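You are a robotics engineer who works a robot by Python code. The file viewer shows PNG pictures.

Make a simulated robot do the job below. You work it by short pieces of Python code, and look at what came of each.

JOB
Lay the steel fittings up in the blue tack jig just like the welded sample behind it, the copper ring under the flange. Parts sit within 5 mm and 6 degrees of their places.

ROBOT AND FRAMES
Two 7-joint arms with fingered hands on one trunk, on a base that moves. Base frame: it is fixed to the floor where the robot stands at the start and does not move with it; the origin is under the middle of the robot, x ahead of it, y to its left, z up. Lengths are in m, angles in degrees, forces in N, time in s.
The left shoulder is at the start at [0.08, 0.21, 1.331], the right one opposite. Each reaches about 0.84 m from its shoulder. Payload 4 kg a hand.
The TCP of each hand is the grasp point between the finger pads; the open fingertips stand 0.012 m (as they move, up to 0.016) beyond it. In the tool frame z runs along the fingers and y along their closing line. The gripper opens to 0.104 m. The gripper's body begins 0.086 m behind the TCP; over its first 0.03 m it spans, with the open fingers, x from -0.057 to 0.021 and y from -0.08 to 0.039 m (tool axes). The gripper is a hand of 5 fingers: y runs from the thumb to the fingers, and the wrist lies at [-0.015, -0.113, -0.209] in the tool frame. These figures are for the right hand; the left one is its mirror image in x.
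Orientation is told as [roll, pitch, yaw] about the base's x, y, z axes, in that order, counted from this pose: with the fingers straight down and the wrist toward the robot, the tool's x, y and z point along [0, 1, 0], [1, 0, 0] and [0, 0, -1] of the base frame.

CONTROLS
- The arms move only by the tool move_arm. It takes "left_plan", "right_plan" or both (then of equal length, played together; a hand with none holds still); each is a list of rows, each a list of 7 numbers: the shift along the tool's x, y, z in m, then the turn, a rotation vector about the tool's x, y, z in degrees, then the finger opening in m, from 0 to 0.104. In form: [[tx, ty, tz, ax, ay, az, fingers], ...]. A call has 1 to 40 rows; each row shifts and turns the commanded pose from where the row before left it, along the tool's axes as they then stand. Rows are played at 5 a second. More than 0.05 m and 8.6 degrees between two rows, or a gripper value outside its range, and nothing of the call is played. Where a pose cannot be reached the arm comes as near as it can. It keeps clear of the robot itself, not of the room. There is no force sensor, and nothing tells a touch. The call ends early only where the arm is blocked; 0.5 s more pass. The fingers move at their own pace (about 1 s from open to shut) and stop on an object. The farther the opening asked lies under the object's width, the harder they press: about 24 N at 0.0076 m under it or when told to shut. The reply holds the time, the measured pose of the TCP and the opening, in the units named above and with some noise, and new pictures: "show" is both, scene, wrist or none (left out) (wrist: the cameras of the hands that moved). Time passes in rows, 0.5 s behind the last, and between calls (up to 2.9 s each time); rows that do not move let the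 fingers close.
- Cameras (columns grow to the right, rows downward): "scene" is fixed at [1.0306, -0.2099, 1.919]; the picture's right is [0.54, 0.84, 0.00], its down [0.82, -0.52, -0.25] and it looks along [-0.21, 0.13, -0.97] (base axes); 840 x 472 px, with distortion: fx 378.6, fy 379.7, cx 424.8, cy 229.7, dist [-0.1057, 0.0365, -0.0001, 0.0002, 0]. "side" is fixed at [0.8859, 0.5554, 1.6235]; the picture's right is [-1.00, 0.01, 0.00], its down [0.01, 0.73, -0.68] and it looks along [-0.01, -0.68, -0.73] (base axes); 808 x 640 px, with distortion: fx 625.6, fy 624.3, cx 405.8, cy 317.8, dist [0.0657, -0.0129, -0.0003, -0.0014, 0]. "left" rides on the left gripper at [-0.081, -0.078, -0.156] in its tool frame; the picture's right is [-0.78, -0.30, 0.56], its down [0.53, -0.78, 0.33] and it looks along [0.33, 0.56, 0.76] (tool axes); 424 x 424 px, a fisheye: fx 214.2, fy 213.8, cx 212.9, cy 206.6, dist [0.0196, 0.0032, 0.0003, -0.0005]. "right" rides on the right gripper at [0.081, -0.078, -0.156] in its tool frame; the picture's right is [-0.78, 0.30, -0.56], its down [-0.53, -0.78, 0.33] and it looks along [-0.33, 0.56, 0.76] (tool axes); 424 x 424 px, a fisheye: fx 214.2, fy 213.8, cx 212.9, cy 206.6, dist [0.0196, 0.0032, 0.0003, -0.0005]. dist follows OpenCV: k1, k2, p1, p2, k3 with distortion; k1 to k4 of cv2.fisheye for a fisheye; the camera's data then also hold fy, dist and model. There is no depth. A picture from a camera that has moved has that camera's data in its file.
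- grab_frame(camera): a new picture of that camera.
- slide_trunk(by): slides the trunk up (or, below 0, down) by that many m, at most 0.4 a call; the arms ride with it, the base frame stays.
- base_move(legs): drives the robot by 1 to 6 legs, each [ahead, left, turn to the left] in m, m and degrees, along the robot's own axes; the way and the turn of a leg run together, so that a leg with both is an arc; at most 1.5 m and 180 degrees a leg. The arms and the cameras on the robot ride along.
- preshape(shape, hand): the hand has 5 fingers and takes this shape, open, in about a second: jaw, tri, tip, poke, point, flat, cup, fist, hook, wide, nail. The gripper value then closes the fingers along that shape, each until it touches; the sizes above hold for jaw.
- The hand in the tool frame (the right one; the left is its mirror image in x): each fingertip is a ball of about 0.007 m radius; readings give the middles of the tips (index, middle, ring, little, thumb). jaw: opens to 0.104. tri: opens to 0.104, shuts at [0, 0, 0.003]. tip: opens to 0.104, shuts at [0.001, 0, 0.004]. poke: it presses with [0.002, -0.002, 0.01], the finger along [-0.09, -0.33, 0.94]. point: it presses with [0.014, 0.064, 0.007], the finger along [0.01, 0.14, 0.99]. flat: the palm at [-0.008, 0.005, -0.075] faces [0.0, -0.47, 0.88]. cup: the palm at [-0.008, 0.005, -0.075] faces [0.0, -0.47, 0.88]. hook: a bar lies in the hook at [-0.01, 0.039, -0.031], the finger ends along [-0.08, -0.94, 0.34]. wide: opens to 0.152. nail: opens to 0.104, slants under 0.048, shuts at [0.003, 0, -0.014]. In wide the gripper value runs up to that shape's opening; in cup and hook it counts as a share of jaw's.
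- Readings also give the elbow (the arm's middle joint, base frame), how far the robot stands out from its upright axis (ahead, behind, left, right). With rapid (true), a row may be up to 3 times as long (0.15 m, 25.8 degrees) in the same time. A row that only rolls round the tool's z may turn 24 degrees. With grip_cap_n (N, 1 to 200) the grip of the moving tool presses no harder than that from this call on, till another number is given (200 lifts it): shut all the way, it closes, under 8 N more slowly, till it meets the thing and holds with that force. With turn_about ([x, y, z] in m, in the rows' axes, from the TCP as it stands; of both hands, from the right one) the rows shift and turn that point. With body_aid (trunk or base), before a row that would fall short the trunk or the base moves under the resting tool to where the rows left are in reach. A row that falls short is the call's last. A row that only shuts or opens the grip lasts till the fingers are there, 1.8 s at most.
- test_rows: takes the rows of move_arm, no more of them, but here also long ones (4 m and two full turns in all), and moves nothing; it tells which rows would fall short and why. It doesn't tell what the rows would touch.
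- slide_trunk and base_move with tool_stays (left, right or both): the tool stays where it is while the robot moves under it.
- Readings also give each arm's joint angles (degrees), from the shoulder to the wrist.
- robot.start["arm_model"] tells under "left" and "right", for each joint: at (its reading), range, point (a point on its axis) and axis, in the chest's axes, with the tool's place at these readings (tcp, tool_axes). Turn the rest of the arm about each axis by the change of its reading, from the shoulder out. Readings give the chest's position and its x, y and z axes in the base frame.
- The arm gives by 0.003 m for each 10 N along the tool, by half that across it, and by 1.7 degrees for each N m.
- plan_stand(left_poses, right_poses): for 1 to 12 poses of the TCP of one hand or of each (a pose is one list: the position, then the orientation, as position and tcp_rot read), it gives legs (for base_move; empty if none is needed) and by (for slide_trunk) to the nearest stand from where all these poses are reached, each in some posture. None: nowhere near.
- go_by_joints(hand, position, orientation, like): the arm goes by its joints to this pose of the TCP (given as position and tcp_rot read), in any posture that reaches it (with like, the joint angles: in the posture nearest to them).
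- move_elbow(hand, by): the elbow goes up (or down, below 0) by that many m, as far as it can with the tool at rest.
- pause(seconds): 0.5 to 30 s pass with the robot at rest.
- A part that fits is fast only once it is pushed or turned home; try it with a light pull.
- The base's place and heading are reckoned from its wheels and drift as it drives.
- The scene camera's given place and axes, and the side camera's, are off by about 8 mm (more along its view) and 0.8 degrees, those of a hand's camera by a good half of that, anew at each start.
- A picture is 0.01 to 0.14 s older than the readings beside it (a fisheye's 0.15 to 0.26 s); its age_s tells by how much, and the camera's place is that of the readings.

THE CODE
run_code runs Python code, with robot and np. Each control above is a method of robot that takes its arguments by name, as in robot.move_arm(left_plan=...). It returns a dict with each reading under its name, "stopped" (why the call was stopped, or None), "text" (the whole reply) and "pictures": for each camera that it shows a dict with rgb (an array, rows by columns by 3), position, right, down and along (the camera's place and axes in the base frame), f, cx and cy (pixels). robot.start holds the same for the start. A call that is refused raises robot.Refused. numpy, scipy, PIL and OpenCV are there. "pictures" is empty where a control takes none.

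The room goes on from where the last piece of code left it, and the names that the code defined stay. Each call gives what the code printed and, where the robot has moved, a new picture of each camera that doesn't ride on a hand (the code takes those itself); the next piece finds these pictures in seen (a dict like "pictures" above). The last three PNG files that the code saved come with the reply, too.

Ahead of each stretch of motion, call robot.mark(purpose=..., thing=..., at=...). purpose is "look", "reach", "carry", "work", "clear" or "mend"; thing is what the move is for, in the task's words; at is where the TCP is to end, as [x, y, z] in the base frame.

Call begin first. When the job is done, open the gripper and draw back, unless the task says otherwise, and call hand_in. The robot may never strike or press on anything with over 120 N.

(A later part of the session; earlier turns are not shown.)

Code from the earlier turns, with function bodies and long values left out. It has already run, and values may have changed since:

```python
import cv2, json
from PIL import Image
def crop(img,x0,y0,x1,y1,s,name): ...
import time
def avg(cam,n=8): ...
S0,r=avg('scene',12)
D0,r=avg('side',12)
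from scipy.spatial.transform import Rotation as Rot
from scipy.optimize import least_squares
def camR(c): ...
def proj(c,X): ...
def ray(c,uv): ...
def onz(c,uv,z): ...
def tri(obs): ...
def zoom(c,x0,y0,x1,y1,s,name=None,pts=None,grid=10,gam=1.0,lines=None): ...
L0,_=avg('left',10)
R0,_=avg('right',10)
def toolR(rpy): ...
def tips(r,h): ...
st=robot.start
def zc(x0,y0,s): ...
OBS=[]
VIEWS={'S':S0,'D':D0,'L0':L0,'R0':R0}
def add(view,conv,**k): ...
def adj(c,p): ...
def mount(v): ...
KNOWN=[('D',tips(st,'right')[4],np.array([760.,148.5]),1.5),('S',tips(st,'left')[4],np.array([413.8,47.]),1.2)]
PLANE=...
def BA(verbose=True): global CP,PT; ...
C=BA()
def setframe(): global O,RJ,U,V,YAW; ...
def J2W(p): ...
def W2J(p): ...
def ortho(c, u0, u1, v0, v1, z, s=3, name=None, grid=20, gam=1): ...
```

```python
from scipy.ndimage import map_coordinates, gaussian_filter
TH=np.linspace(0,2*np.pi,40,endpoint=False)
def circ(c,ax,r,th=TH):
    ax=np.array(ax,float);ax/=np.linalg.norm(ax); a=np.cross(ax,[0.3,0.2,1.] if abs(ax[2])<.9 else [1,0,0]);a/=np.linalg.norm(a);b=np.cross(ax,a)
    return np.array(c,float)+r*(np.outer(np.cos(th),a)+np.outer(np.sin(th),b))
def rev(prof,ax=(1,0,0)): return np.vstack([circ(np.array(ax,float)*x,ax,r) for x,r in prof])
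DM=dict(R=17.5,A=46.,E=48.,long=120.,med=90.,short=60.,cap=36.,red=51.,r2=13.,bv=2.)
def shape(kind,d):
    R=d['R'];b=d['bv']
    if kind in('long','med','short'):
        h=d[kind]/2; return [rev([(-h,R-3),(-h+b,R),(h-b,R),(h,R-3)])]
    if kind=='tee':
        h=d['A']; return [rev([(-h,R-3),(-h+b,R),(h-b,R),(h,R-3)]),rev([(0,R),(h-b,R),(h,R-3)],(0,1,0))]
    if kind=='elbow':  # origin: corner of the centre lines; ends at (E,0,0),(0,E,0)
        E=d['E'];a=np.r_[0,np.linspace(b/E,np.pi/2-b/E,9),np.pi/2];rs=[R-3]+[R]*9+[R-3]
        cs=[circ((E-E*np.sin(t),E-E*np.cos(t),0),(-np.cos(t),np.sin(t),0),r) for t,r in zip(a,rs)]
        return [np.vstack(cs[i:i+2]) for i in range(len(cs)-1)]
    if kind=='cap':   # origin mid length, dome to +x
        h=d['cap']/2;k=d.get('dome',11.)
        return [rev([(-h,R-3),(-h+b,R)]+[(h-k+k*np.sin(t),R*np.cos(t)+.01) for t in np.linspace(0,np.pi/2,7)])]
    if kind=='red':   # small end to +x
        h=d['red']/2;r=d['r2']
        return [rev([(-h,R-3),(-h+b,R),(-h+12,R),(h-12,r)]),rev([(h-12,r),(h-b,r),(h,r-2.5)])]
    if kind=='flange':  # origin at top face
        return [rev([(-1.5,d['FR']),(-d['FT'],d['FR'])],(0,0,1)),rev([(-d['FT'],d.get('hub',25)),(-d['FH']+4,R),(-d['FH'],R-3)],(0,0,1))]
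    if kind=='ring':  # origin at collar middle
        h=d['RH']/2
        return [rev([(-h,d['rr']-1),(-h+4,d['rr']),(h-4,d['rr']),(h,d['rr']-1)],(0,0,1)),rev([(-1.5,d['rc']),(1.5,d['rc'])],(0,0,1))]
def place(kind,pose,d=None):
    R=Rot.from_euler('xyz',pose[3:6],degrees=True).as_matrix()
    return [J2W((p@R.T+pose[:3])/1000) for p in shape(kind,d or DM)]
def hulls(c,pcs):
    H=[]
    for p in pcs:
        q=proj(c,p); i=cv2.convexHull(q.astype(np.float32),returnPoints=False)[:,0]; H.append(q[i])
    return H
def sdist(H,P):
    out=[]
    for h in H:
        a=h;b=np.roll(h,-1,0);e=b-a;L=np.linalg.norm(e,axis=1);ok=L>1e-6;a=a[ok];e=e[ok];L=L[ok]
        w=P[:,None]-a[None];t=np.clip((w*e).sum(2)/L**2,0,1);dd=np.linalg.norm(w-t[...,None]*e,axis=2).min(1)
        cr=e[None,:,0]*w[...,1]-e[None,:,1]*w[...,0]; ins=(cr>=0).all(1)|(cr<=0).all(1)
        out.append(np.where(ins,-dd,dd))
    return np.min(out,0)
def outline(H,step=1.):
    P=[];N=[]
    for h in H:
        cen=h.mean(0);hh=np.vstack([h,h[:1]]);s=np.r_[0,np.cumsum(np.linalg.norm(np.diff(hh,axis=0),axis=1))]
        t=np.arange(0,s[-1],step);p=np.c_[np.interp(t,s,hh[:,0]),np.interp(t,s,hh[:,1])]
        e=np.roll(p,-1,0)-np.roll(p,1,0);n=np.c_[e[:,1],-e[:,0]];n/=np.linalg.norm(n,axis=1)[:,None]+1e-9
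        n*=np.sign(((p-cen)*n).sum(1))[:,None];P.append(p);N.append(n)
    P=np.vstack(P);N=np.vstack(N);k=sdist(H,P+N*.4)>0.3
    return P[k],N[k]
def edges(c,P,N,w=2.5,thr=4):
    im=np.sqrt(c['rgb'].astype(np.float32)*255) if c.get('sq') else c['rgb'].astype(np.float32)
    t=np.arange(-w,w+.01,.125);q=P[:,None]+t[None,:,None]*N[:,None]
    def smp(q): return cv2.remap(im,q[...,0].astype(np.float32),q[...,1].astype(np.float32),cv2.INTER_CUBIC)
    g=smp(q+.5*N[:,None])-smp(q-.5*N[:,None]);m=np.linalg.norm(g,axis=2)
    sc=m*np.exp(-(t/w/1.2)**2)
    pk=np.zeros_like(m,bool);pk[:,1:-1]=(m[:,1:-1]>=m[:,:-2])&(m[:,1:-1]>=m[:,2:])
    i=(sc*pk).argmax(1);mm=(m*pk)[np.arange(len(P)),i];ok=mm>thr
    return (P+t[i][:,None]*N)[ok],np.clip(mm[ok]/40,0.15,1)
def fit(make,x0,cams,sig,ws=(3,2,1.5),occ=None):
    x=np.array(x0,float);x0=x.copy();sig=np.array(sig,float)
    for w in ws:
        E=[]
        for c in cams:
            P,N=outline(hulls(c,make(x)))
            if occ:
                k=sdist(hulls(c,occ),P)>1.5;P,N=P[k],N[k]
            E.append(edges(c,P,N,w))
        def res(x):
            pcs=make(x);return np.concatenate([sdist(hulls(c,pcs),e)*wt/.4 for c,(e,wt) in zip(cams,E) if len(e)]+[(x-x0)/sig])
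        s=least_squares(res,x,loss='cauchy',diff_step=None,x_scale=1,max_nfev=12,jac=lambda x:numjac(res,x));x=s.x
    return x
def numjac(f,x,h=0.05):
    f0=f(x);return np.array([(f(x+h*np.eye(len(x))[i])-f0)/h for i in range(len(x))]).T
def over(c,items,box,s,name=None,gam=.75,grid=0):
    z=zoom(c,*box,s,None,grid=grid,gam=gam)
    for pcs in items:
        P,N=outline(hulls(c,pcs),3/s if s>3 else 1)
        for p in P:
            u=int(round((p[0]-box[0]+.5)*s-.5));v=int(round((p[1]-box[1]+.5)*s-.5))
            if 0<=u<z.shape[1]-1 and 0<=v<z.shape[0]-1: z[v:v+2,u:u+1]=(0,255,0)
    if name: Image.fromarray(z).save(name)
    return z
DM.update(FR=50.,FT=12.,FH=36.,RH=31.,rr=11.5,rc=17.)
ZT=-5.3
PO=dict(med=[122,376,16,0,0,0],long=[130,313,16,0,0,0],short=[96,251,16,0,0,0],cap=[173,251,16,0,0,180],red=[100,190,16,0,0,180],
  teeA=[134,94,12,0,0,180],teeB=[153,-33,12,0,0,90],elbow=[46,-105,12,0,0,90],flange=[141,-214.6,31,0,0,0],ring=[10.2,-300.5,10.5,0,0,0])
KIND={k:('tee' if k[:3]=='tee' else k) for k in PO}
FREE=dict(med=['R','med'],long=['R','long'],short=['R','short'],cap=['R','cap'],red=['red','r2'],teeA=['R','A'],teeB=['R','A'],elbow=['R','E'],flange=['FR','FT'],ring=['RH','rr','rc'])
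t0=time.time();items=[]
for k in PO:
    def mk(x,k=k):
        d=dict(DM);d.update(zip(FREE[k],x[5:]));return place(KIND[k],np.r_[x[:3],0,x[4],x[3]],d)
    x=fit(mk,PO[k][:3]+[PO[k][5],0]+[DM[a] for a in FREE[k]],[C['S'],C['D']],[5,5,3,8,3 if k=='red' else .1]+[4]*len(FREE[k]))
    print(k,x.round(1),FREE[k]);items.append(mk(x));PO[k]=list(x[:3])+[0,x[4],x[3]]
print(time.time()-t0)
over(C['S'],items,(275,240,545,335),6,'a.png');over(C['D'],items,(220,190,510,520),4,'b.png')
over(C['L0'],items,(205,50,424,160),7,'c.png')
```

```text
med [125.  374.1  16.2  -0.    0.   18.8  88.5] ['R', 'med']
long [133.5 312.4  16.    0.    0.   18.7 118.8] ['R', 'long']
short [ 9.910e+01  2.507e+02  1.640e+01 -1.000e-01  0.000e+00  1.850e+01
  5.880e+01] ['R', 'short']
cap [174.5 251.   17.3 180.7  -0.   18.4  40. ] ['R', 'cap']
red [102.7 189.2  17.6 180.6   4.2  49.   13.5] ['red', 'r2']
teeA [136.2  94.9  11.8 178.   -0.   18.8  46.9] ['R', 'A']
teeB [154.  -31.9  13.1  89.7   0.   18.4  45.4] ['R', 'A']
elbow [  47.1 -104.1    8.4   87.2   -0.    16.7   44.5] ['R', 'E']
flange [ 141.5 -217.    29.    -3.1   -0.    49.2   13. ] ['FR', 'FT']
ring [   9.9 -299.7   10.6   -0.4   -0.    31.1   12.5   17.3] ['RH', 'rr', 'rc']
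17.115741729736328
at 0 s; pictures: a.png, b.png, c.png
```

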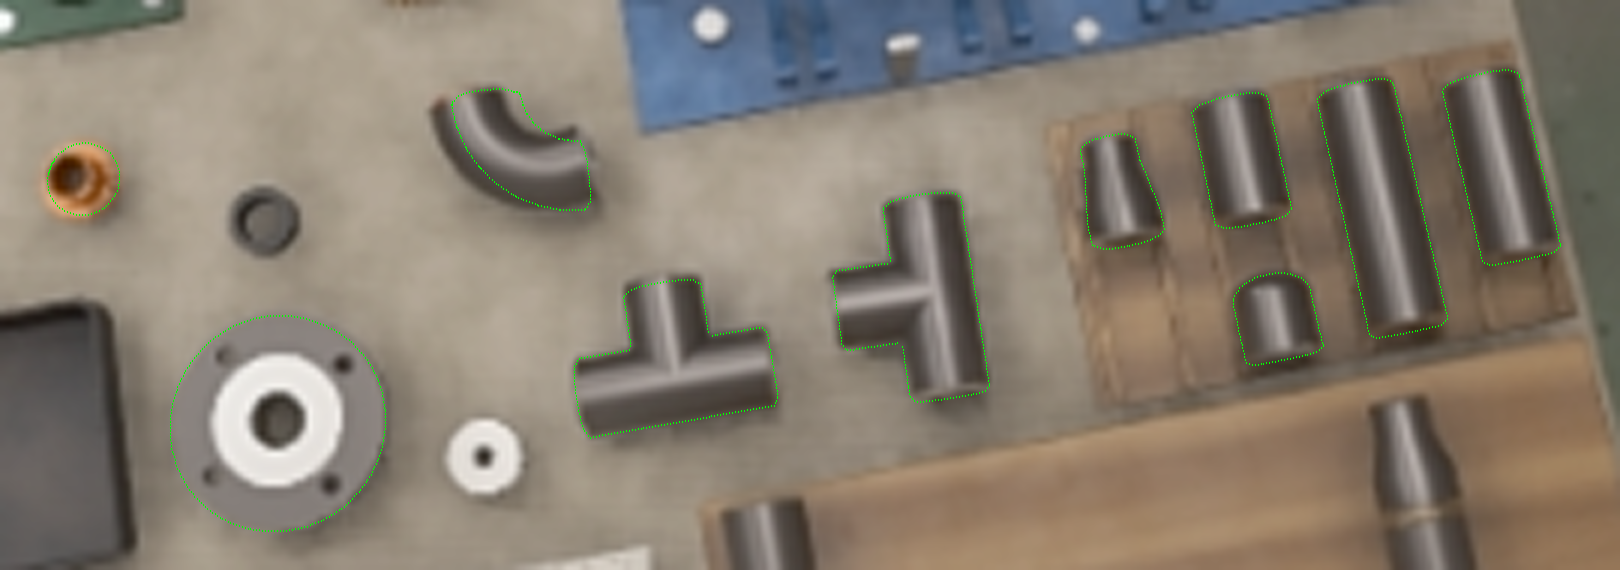

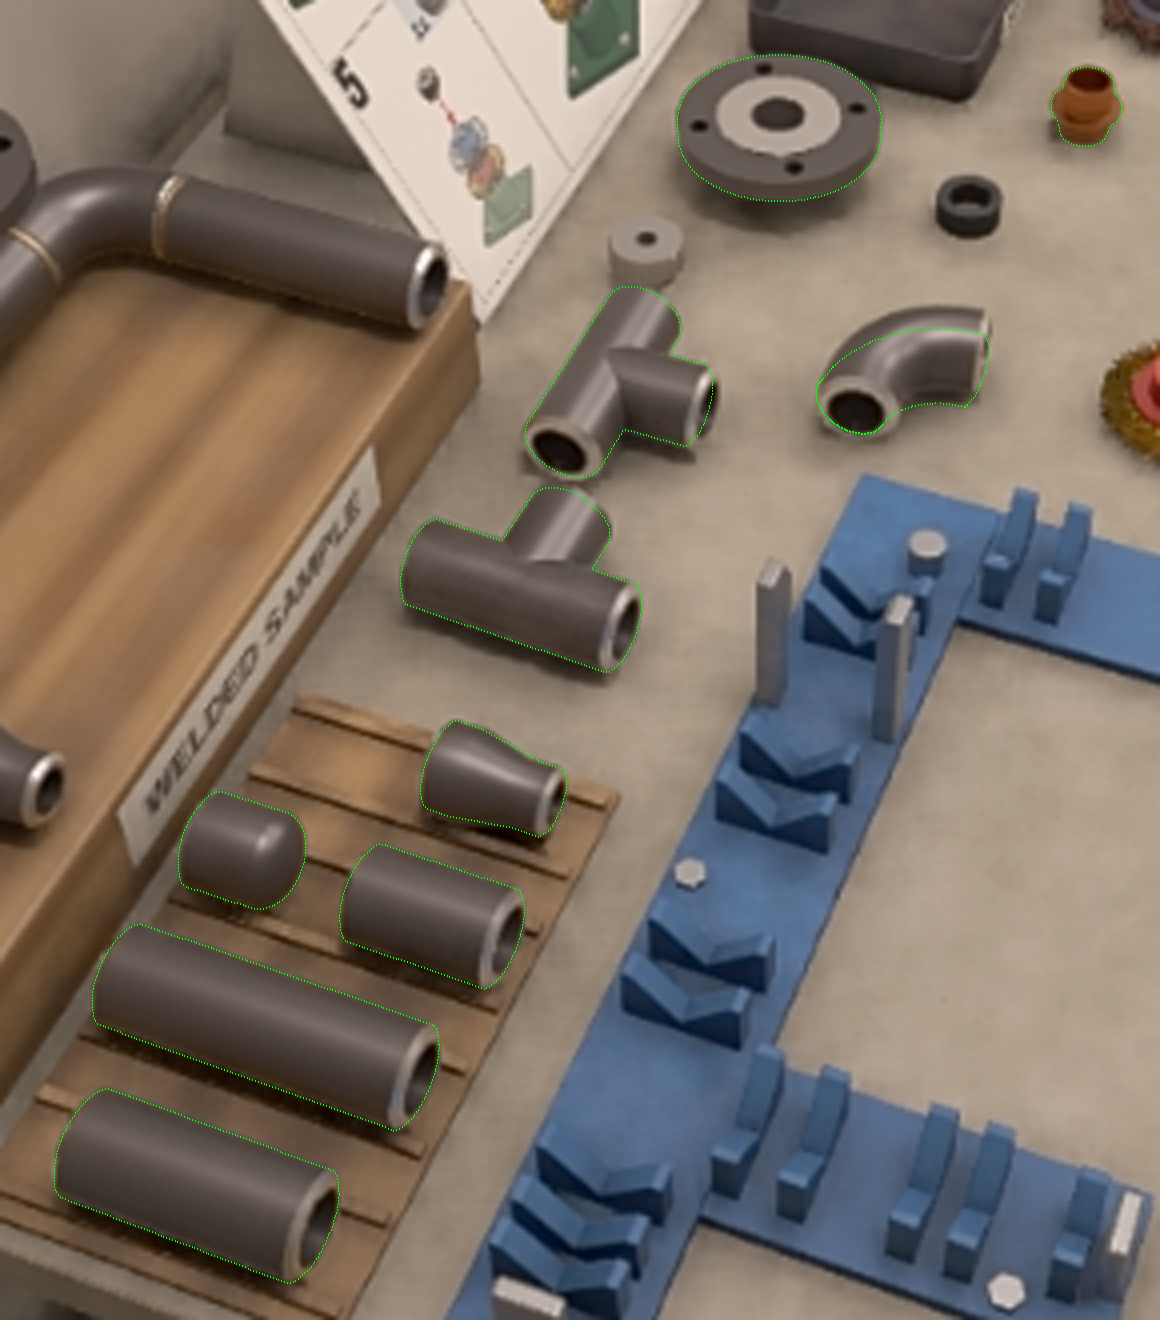

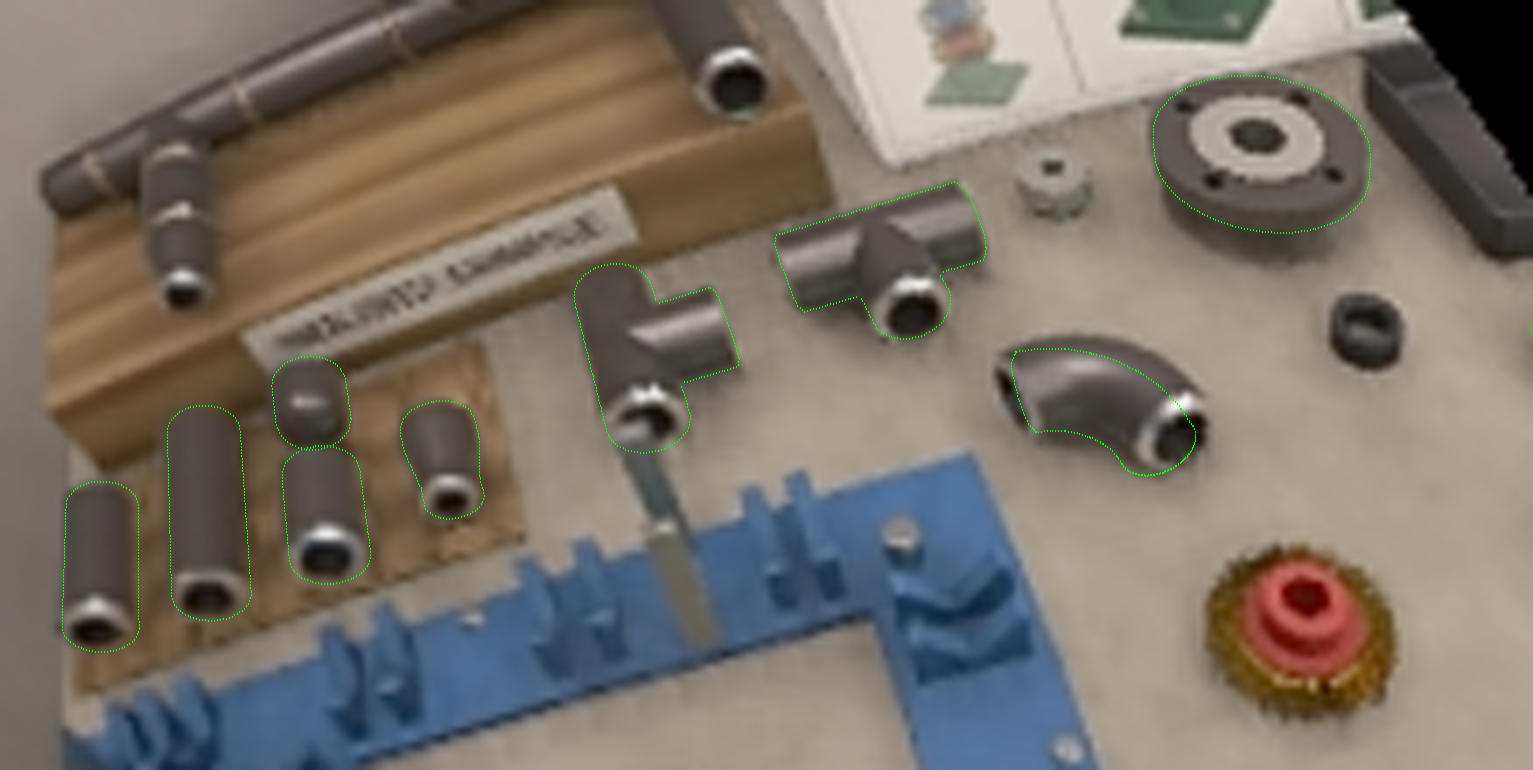

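```python
np.set_printoptions(suppress=True,linewidth=150)
DM.update(R=18.4,A=46.5,E=49.,long=119.5,med=89.,short=59.5,cap=40.,red=50.,r2=13.5,FR=49.2,FT=12.,RH=31.,rr=12.3,rc=17.3)
def mk(x):
    d=dict(DM);d['E']=x[4];return place('elbow',np.r_[x[:3],0,0,x[3]],d)
x=fit(mk,[48,-111,13,90,50],[C['S'],C['D'],C['L0']],[5,5,1,8,4],ws=(4,3,2,1.5));print(x.round(1));PO['elbow']=list(x[:3])+[0,0,x[3]];DM['E']=x[4]
el=mk(x)
a=over(C['S'],[el],(335,245,385,285),10);b=over(C['D'],[el],(415,260,475,300),10)
Image.fromarray(np.hstack([a,b])).save('a.png')
# sample
def samp(x):
    u0,v0,z,vt1,vt2,vc,ul,ur,zf=x
    return (place('elbow',[u0,v0,z,0,0,90])+place('tee',[u0,vt1,z,90,0,90])+place('tee',[u0,vt2,z,0,0,90])+place('med',[u0,(vt1+vt2)/2,z,0,0,90])+place('cap',[u0,vc,z,0,0,90])
      +place('long',[ul,v0,z,0,0,0])+place('short',[(u0-46.5+ur+25)/2,vt2,z,0,0,0])+place('red',[ur,vt2,z,0,0,180]))
xs=fit(samp,[385,0,75,99,285,354,274,250,0],[C['S'],C['D']],[5]*9,occ=place('flange',[385,99.7,164,0,0,0]));print(xs.round(1))
z=xs[2]
cD=zc(75,200,5)
# weld-top points
def ring_pts(c,ax,r): return J2W(circ(c,ax,r,np.linspace(0,2*np.pi,200))/1000)
def weld(cam,uvs,base,ax):
    f=lambda t:np.array([np.linalg.norm(proj(cam,ring_pts(np.array(base)+t[0]*np.array(ax),ax,18.6))-uv,axis=1).min() for uv in uvs])
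    ts=np.arange(-8,8,.1);return ts[np.argmin([np.sum(f([t])**2) for t in ts])]+np.dot(base,ax)
u0,v0=xs[:2]
for n,uvs,base,ax in [('el-t1',[(757,246),(790,275)],(u0,50,z),(0,1,0)),('t1-med',[(570,417),(625,465)],(u0,146,z),(0,1,0)),('med-t2',[(385,619),(450,668)],(u0,238,z),(0,1,0)),('t2-cap',[(165,862),(235,908)],(u0,333,z),(0,1,0)),
   ('t2-sh',[(428,778),(398,840)],(336,xs[4],z),(1,0,0)),('sh-red',[(612,845),(587,905)],(275,xs[4],z),(1,0,0)),('el-long',[(938,187),(920,235)],(335,v0,z),(1,0,0))]:
    print(n,round(weld(C['D'],[cD(*p) for p in uvs],base,ax),1))
over(C['D'],[samp(xs)],(75,200,345,420),5,'b.png');over(C['S'],[samp(xs)],(385,295,565,415),8,'c.png')
```

```text
[  52.8 -106.6   12.8   97.4   48.6]
[385.2   0.7  75.   99.7 285.8 354.3 276.3 250.1   0. ]
el-t1 50.4
t1-med 145.6
med-t2 237.2
t2-cap 333.6
t2-sh 336.8
sh-red 275.0
el-long 336.3
at 0 s; pictures: a.png, b.png, c.png
```

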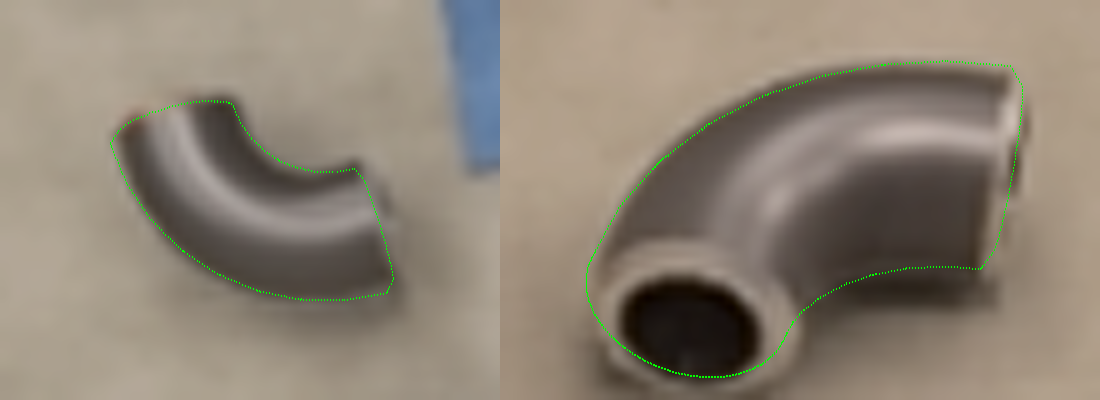

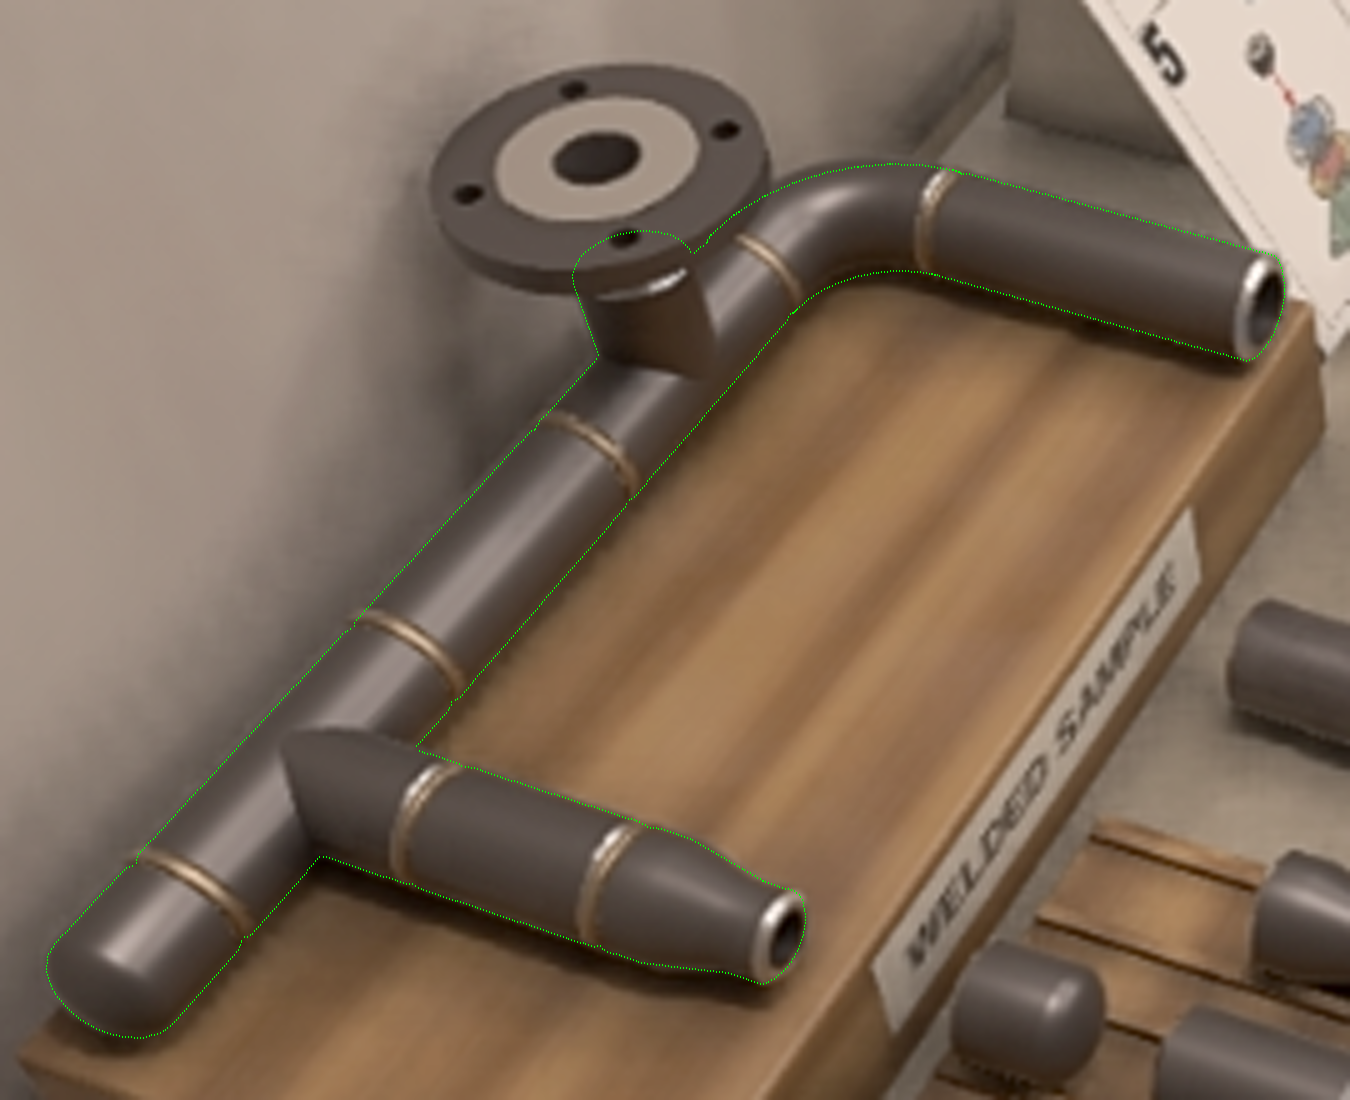

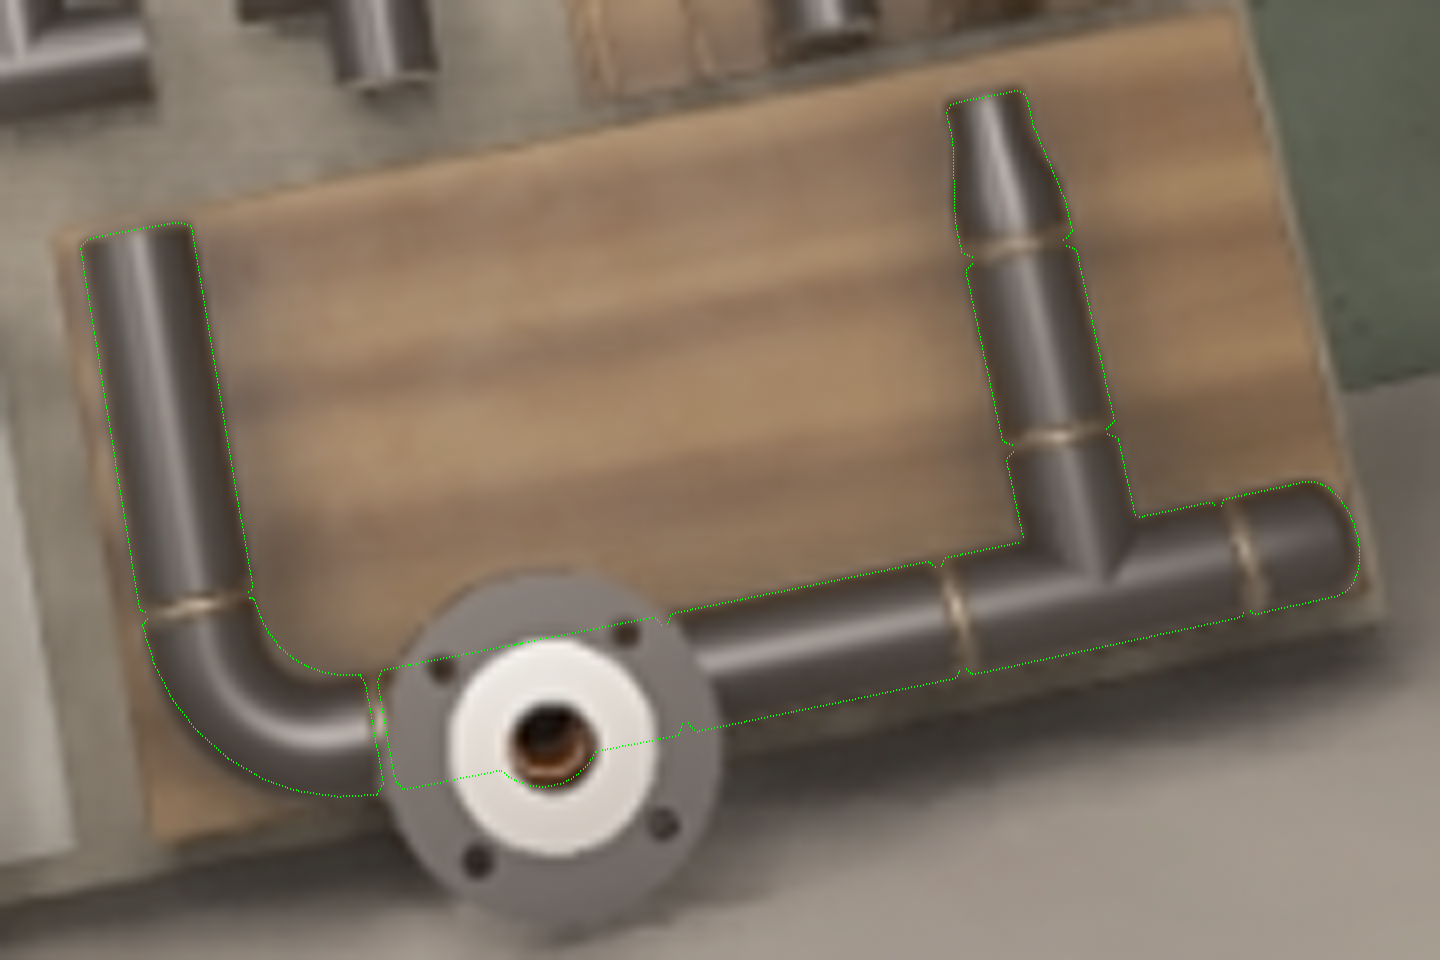

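```python
def onJ(c,uv,axis,val):
    v=ray(c,uv)[0]@RJ;p=W2J(c['position'])*1000;return p+v*(val-p[axis])/v[axis]
cb=zc(390,295,8);cc=zc(320,410,7)
def vface(conv,bl,br,pts,axis):
    a=onJ(C['D'],conv(*bl),2,0);b=onJ(C['D'],conv(*br),2,0);val=(a[axis]+b[axis])/2
    print('base',a.round(1),b.round(1),[onJ(C['D'],conv(*p),axis,val).round(1) for p in pts])
vface(cb,(73,800),(297,869),[(72,718),(186,812),(300,772)],1)
vface(cb,(120,698),(338,767),[(119,617),(232,712),(342,673)],1)
vface(cc,(389,227),(594,297),[(387,163),(497,249),(596,218)],1)
vface(cc,(437,130),(641,198),[(434,72),(542,147),(644,118)],1)
vface(cc,(242,532),(460,605),[(238,470),(350,550),(463,525)],1)
vface(cc,(163,700),(383,777),[(157,637),(268,718),(384,700)],1)
print('ends')
vface(cb,(600,368),(640,378),[(610,285),(652,297)],1)
vface(cb,(708,398),(750,409),[(722,318),(765,330)],1)
vface(cb,(1135,520),(1180,534),[(1150,440),(1195,453)],1)
vface(cc,(546,546),(590,560),[(548,482),(594,496)],1)
vface(cc,(660,587),(704,602),[(664,524),(711,538)],1)
vface(cc,(850,655),(897,670),[(862,590),(909,605)],1)
vface(cc,(952,690),(997,705),[(961,627),(1009,642)],1)
vface(cc,(1132,727),(1180,742),[(1143,660),(1192,675)],1)
print('posts')
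vface(cb,(150,566),(190,576),[(154,325),(180,335),(218,310)],1)
vface(cb,(385,637),(424,648),[(413,397),(440,408)],1)
print('stops')
for p in [(165,715),(277,763),(290,738),(180,694)]: print(onJ(C['D'],cc(*p),2,34).round(1))
for p in [(1243,646),(1270,656),(1298,556),(1270,547)]: print(onJ(C['D'],cc(*p),2,33).round(1))
for p in [(1293,412),(1322,420),(1342,336),(1315,329)]: print(onJ(C['D'],cb(*p),2,34).round(1))
zoom(C['D'],398,315,468,385,16,'a.png',gam=.7)
zoom(C['L0'],270,100,350,160,14,'b.png',gam=.7)
zoom(C['D'],476,198,506,232,24,'c.png',gam=.7,grid=5)
```

```text
base [ 23.  163.1   0. ] [-22.6 162.6   0. ] [array([ 23.1, 162.8,  25.8]), array([ -0.1, 162.8,   7.4]), array([-22.4, 162.8,  31.3])]
base [ 23.5 137.1   0. ] [-21.8 137.3   0. ] [array([ 23.6, 137.2,  25.7]), array([  0.2, 137.2,   6.9]), array([-21.6, 137.2,  29.6])]
base [ 23.6 253.1   0. ] [-21.7 253.1   0. ] [array([ 23.1, 253.1,  24.4]), array([ -0.5, 253.1,   5.8]), array([-22.2, 253.1,  30.2])]
base [ 23.5 228.    0. ] [-22.3 227.9   0. ] [array([ 23.5, 228. ,  21.6]), array([ -0.3, 228. ,   6.9]), array([-22.8, 228. ,  30.3])]
base [ 23.3 326.2  -0. ] [-22.2 325.    0. ] [array([ 22.9, 325.6,  23.6]), array([  0.3, 325.6,   7.5]), array([-23.9, 325.6,  33.8])]
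base [ 22.9 363.    0. ] [-22.  361.9   0. ] [array([ 22.4, 362.5,  24.8]), array([  0.9, 362.5,   8. ]), array([-23.7, 362.5,  33.6])]
ends
base [-38.1  21.8   0. ] [-46.6  21.4   0. ] [array([-38.3,  21.6,  25.8]), array([-47.2,  21.6,  25.7])]
base [-61.2  21.5   0. ] [-70.1  21.2   0. ] [array([-61.9,  21.3,  25.1]), array([-70.9,  21.3,  25.2])]
base [-150.4   21.3    0. ] [-159.6   21.6    0. ] [array([-149.7,   21.4,   24.9]), array([-158.7,   21.4,   24.9])]
base [-33.  307.6   0. ] [-42.1 307.2   0. ] [array([-33.6, 307.4,  25.3]), array([-43. , 307.4,  26.2])]
base [-56.8 307.6   0. ] [-65.8 307.4   0. ] [array([-57.3, 307.5,  25.1]), array([-66.7, 307.5,  26.2])]
base [-95.5 307.4   0. ] [-104.8  307.     0. ] [array([-96.7, 307.2,  26.5]), array([-105.9,  307.2,   27.2])]
base [-115.8  307.    -0. ] [-124.7  306.8    0. ] [array([-116. ,  306.9,   25.3]), array([-125.3,  306.9,   26.1])]
base [-149.7  301.6    0. ] [-158.9  301.2    0. ] [array([-149.4,  301.4,   26.4]), array([-158.6,  301.4,   27.4])]
posts
base [ 29.8 104.3   0. ] [ 21.5 103.8   0. ] [array([ 29.4, 104.1,  73.1]), array([ 24.1, 104.1,  72.4]), array([ 16.6, 104.1,  82.7])]
base [-19.8 104.2   0. ] [-27.9 103.9  -0. ] [array([-22.4, 104.1,  74.1]), array([-27.7, 104.1,  73.2])]
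stops
[ 12.  379.5  34. ]
[-10.6 380.5  34. ]
[-10.9 375.4  34. ]
[ 11.1 374.9  34. ]
[-166.   295.4   33. ]
[-171.1  295.5   33. ]
[-170.7  274.4   33. ]
[-165.4  274.6   33. ]
[-174.6   12.2   34. ]
[-180.3   12.1   34. ]
[-179.3  -10.9   34. ]
[-174.   -10.8   34. ]
at 0 s; pictures: a.png, b.png, c.png
```

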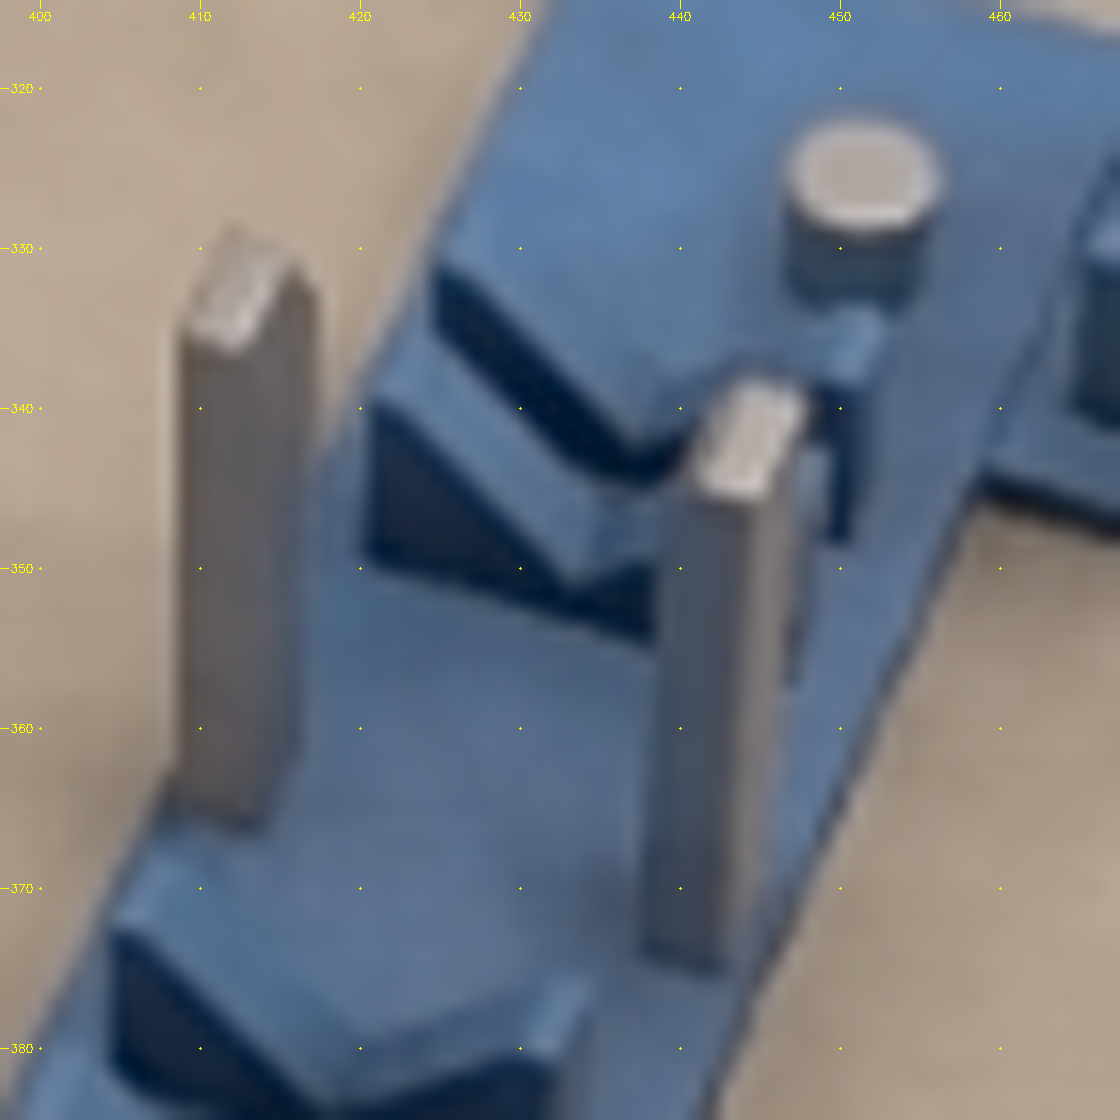

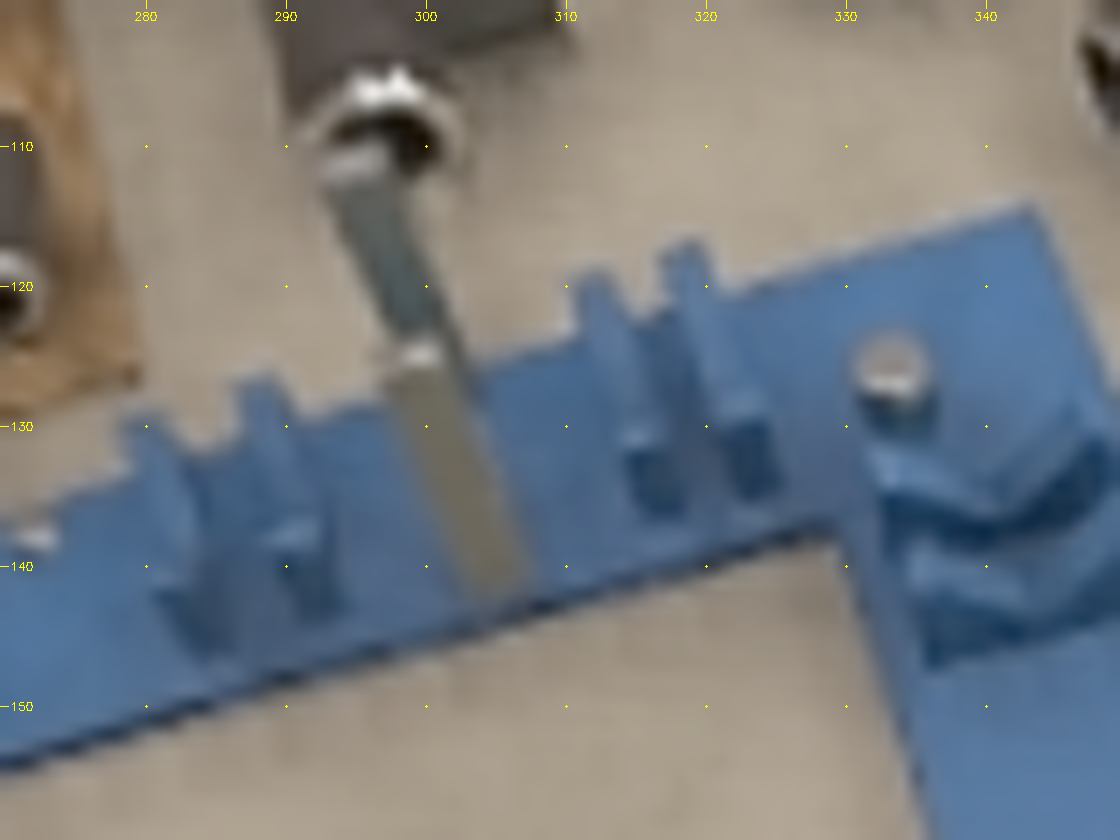

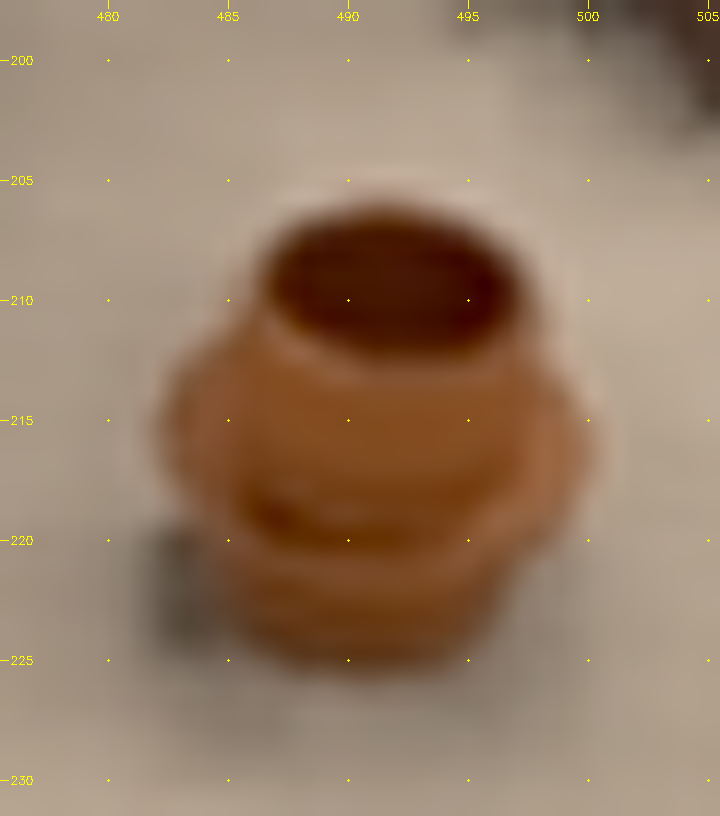

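```python
robot.mark(purpose='reach',thing='steel fittings',at=list(st['right_position']))
r=robot.preshape(shape='tri',hand='right');print(r['text'])
r=robot.preshape(shape='tri',hand='left');print(r['left_fingertips'])
D1,_=avg('side',4);S1,_=avg('scene',4);R1,_=avg('right',4);L1,_=avg('left',4)
T=np.vstack([tips(r,'left'),tips(r,'right')])
d=adj(D1,CP['D']);s_=adj(S1,CP['S'])
zoom(d,650,20,808,360,4,'a.png',pts=proj(d,T),gam=.6,grid=0)
a=zoom(R1,150,130,424,400,3,None,pts=proj(adj(R1,CP['R']),T),gam=.6,grid=0);b=zoom(L1,0,130,274,400,3,None,pts=proj(adj(L1,CP['L']),T),gam=.6,grid=0)
Image.fromarray(np.hstack([b,a])).save('b.png')
```

```text
t: 0.9
left_position: [0.5326, 0.1305, 1.1615]
left_tcp_rot: [0.0, 0.1, 0.0]
left_opening: 0.1037
left_shape: jaw
left_fingertips: [[-0.0057, 0.0581, 0.0041], [0.0107, 0.0596, 0.0037], [0.0279, 0.0606, -0.0004], [0.0424, 0.0573, -0.0181], [0.0002, -0.0592, 0.0015]]
left_joint angles: [-17.7, 45.9, 8.9, 102.4, -12.9, -110.4, 0.8]
left_elbow: [0.2741, 0.1445, 1.1087]
right_position: [0.4265, -0.2285, 1.1194]
right_tcp_rot: [0.0, 0.0, 0.0]
right_opening: 0.1019
right_shape: tri
right_fingertips: [[0.0083, 0.0573, 0.0041], [-0.009, 0.0584, 0.004], [-0.0249, -0.008, -0.0501], [-0.037, -0.0105, -0.0544], [0.0008, -0.0588, 0.0019]]
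right_joint angles: [17.7, 26.6, -10.9, 126.7, 9.6, -115.5, 0.7]
right_elbow: [0.1913, -0.2472, 1.0543]
trunk travel left (down, up): [-0.706, 0.134]
robot x, y, heading: [-0.0015, 0.0017, -0.1]
stands out: [0.609, 0.27, 0.291, 0.302]
chest position: [0.0028, -0.0008, 1.3319]
chest axes: [[1.0, 0.0, -0.0024], [0.0, 1.0, 0.0004], [0.0024, -0.0004, 1.0]]
[[-0.0084, 0.0586, 0.0032], [0.0092, 0.0593, 0.0035], [0.0246, -0.0087, -0.0498], [0.0355, -0.0095, -0.0546], [0.0002, -0.0592, 0.0015]]
at 2 s; pictures: scene, side, a.png, b.png
```

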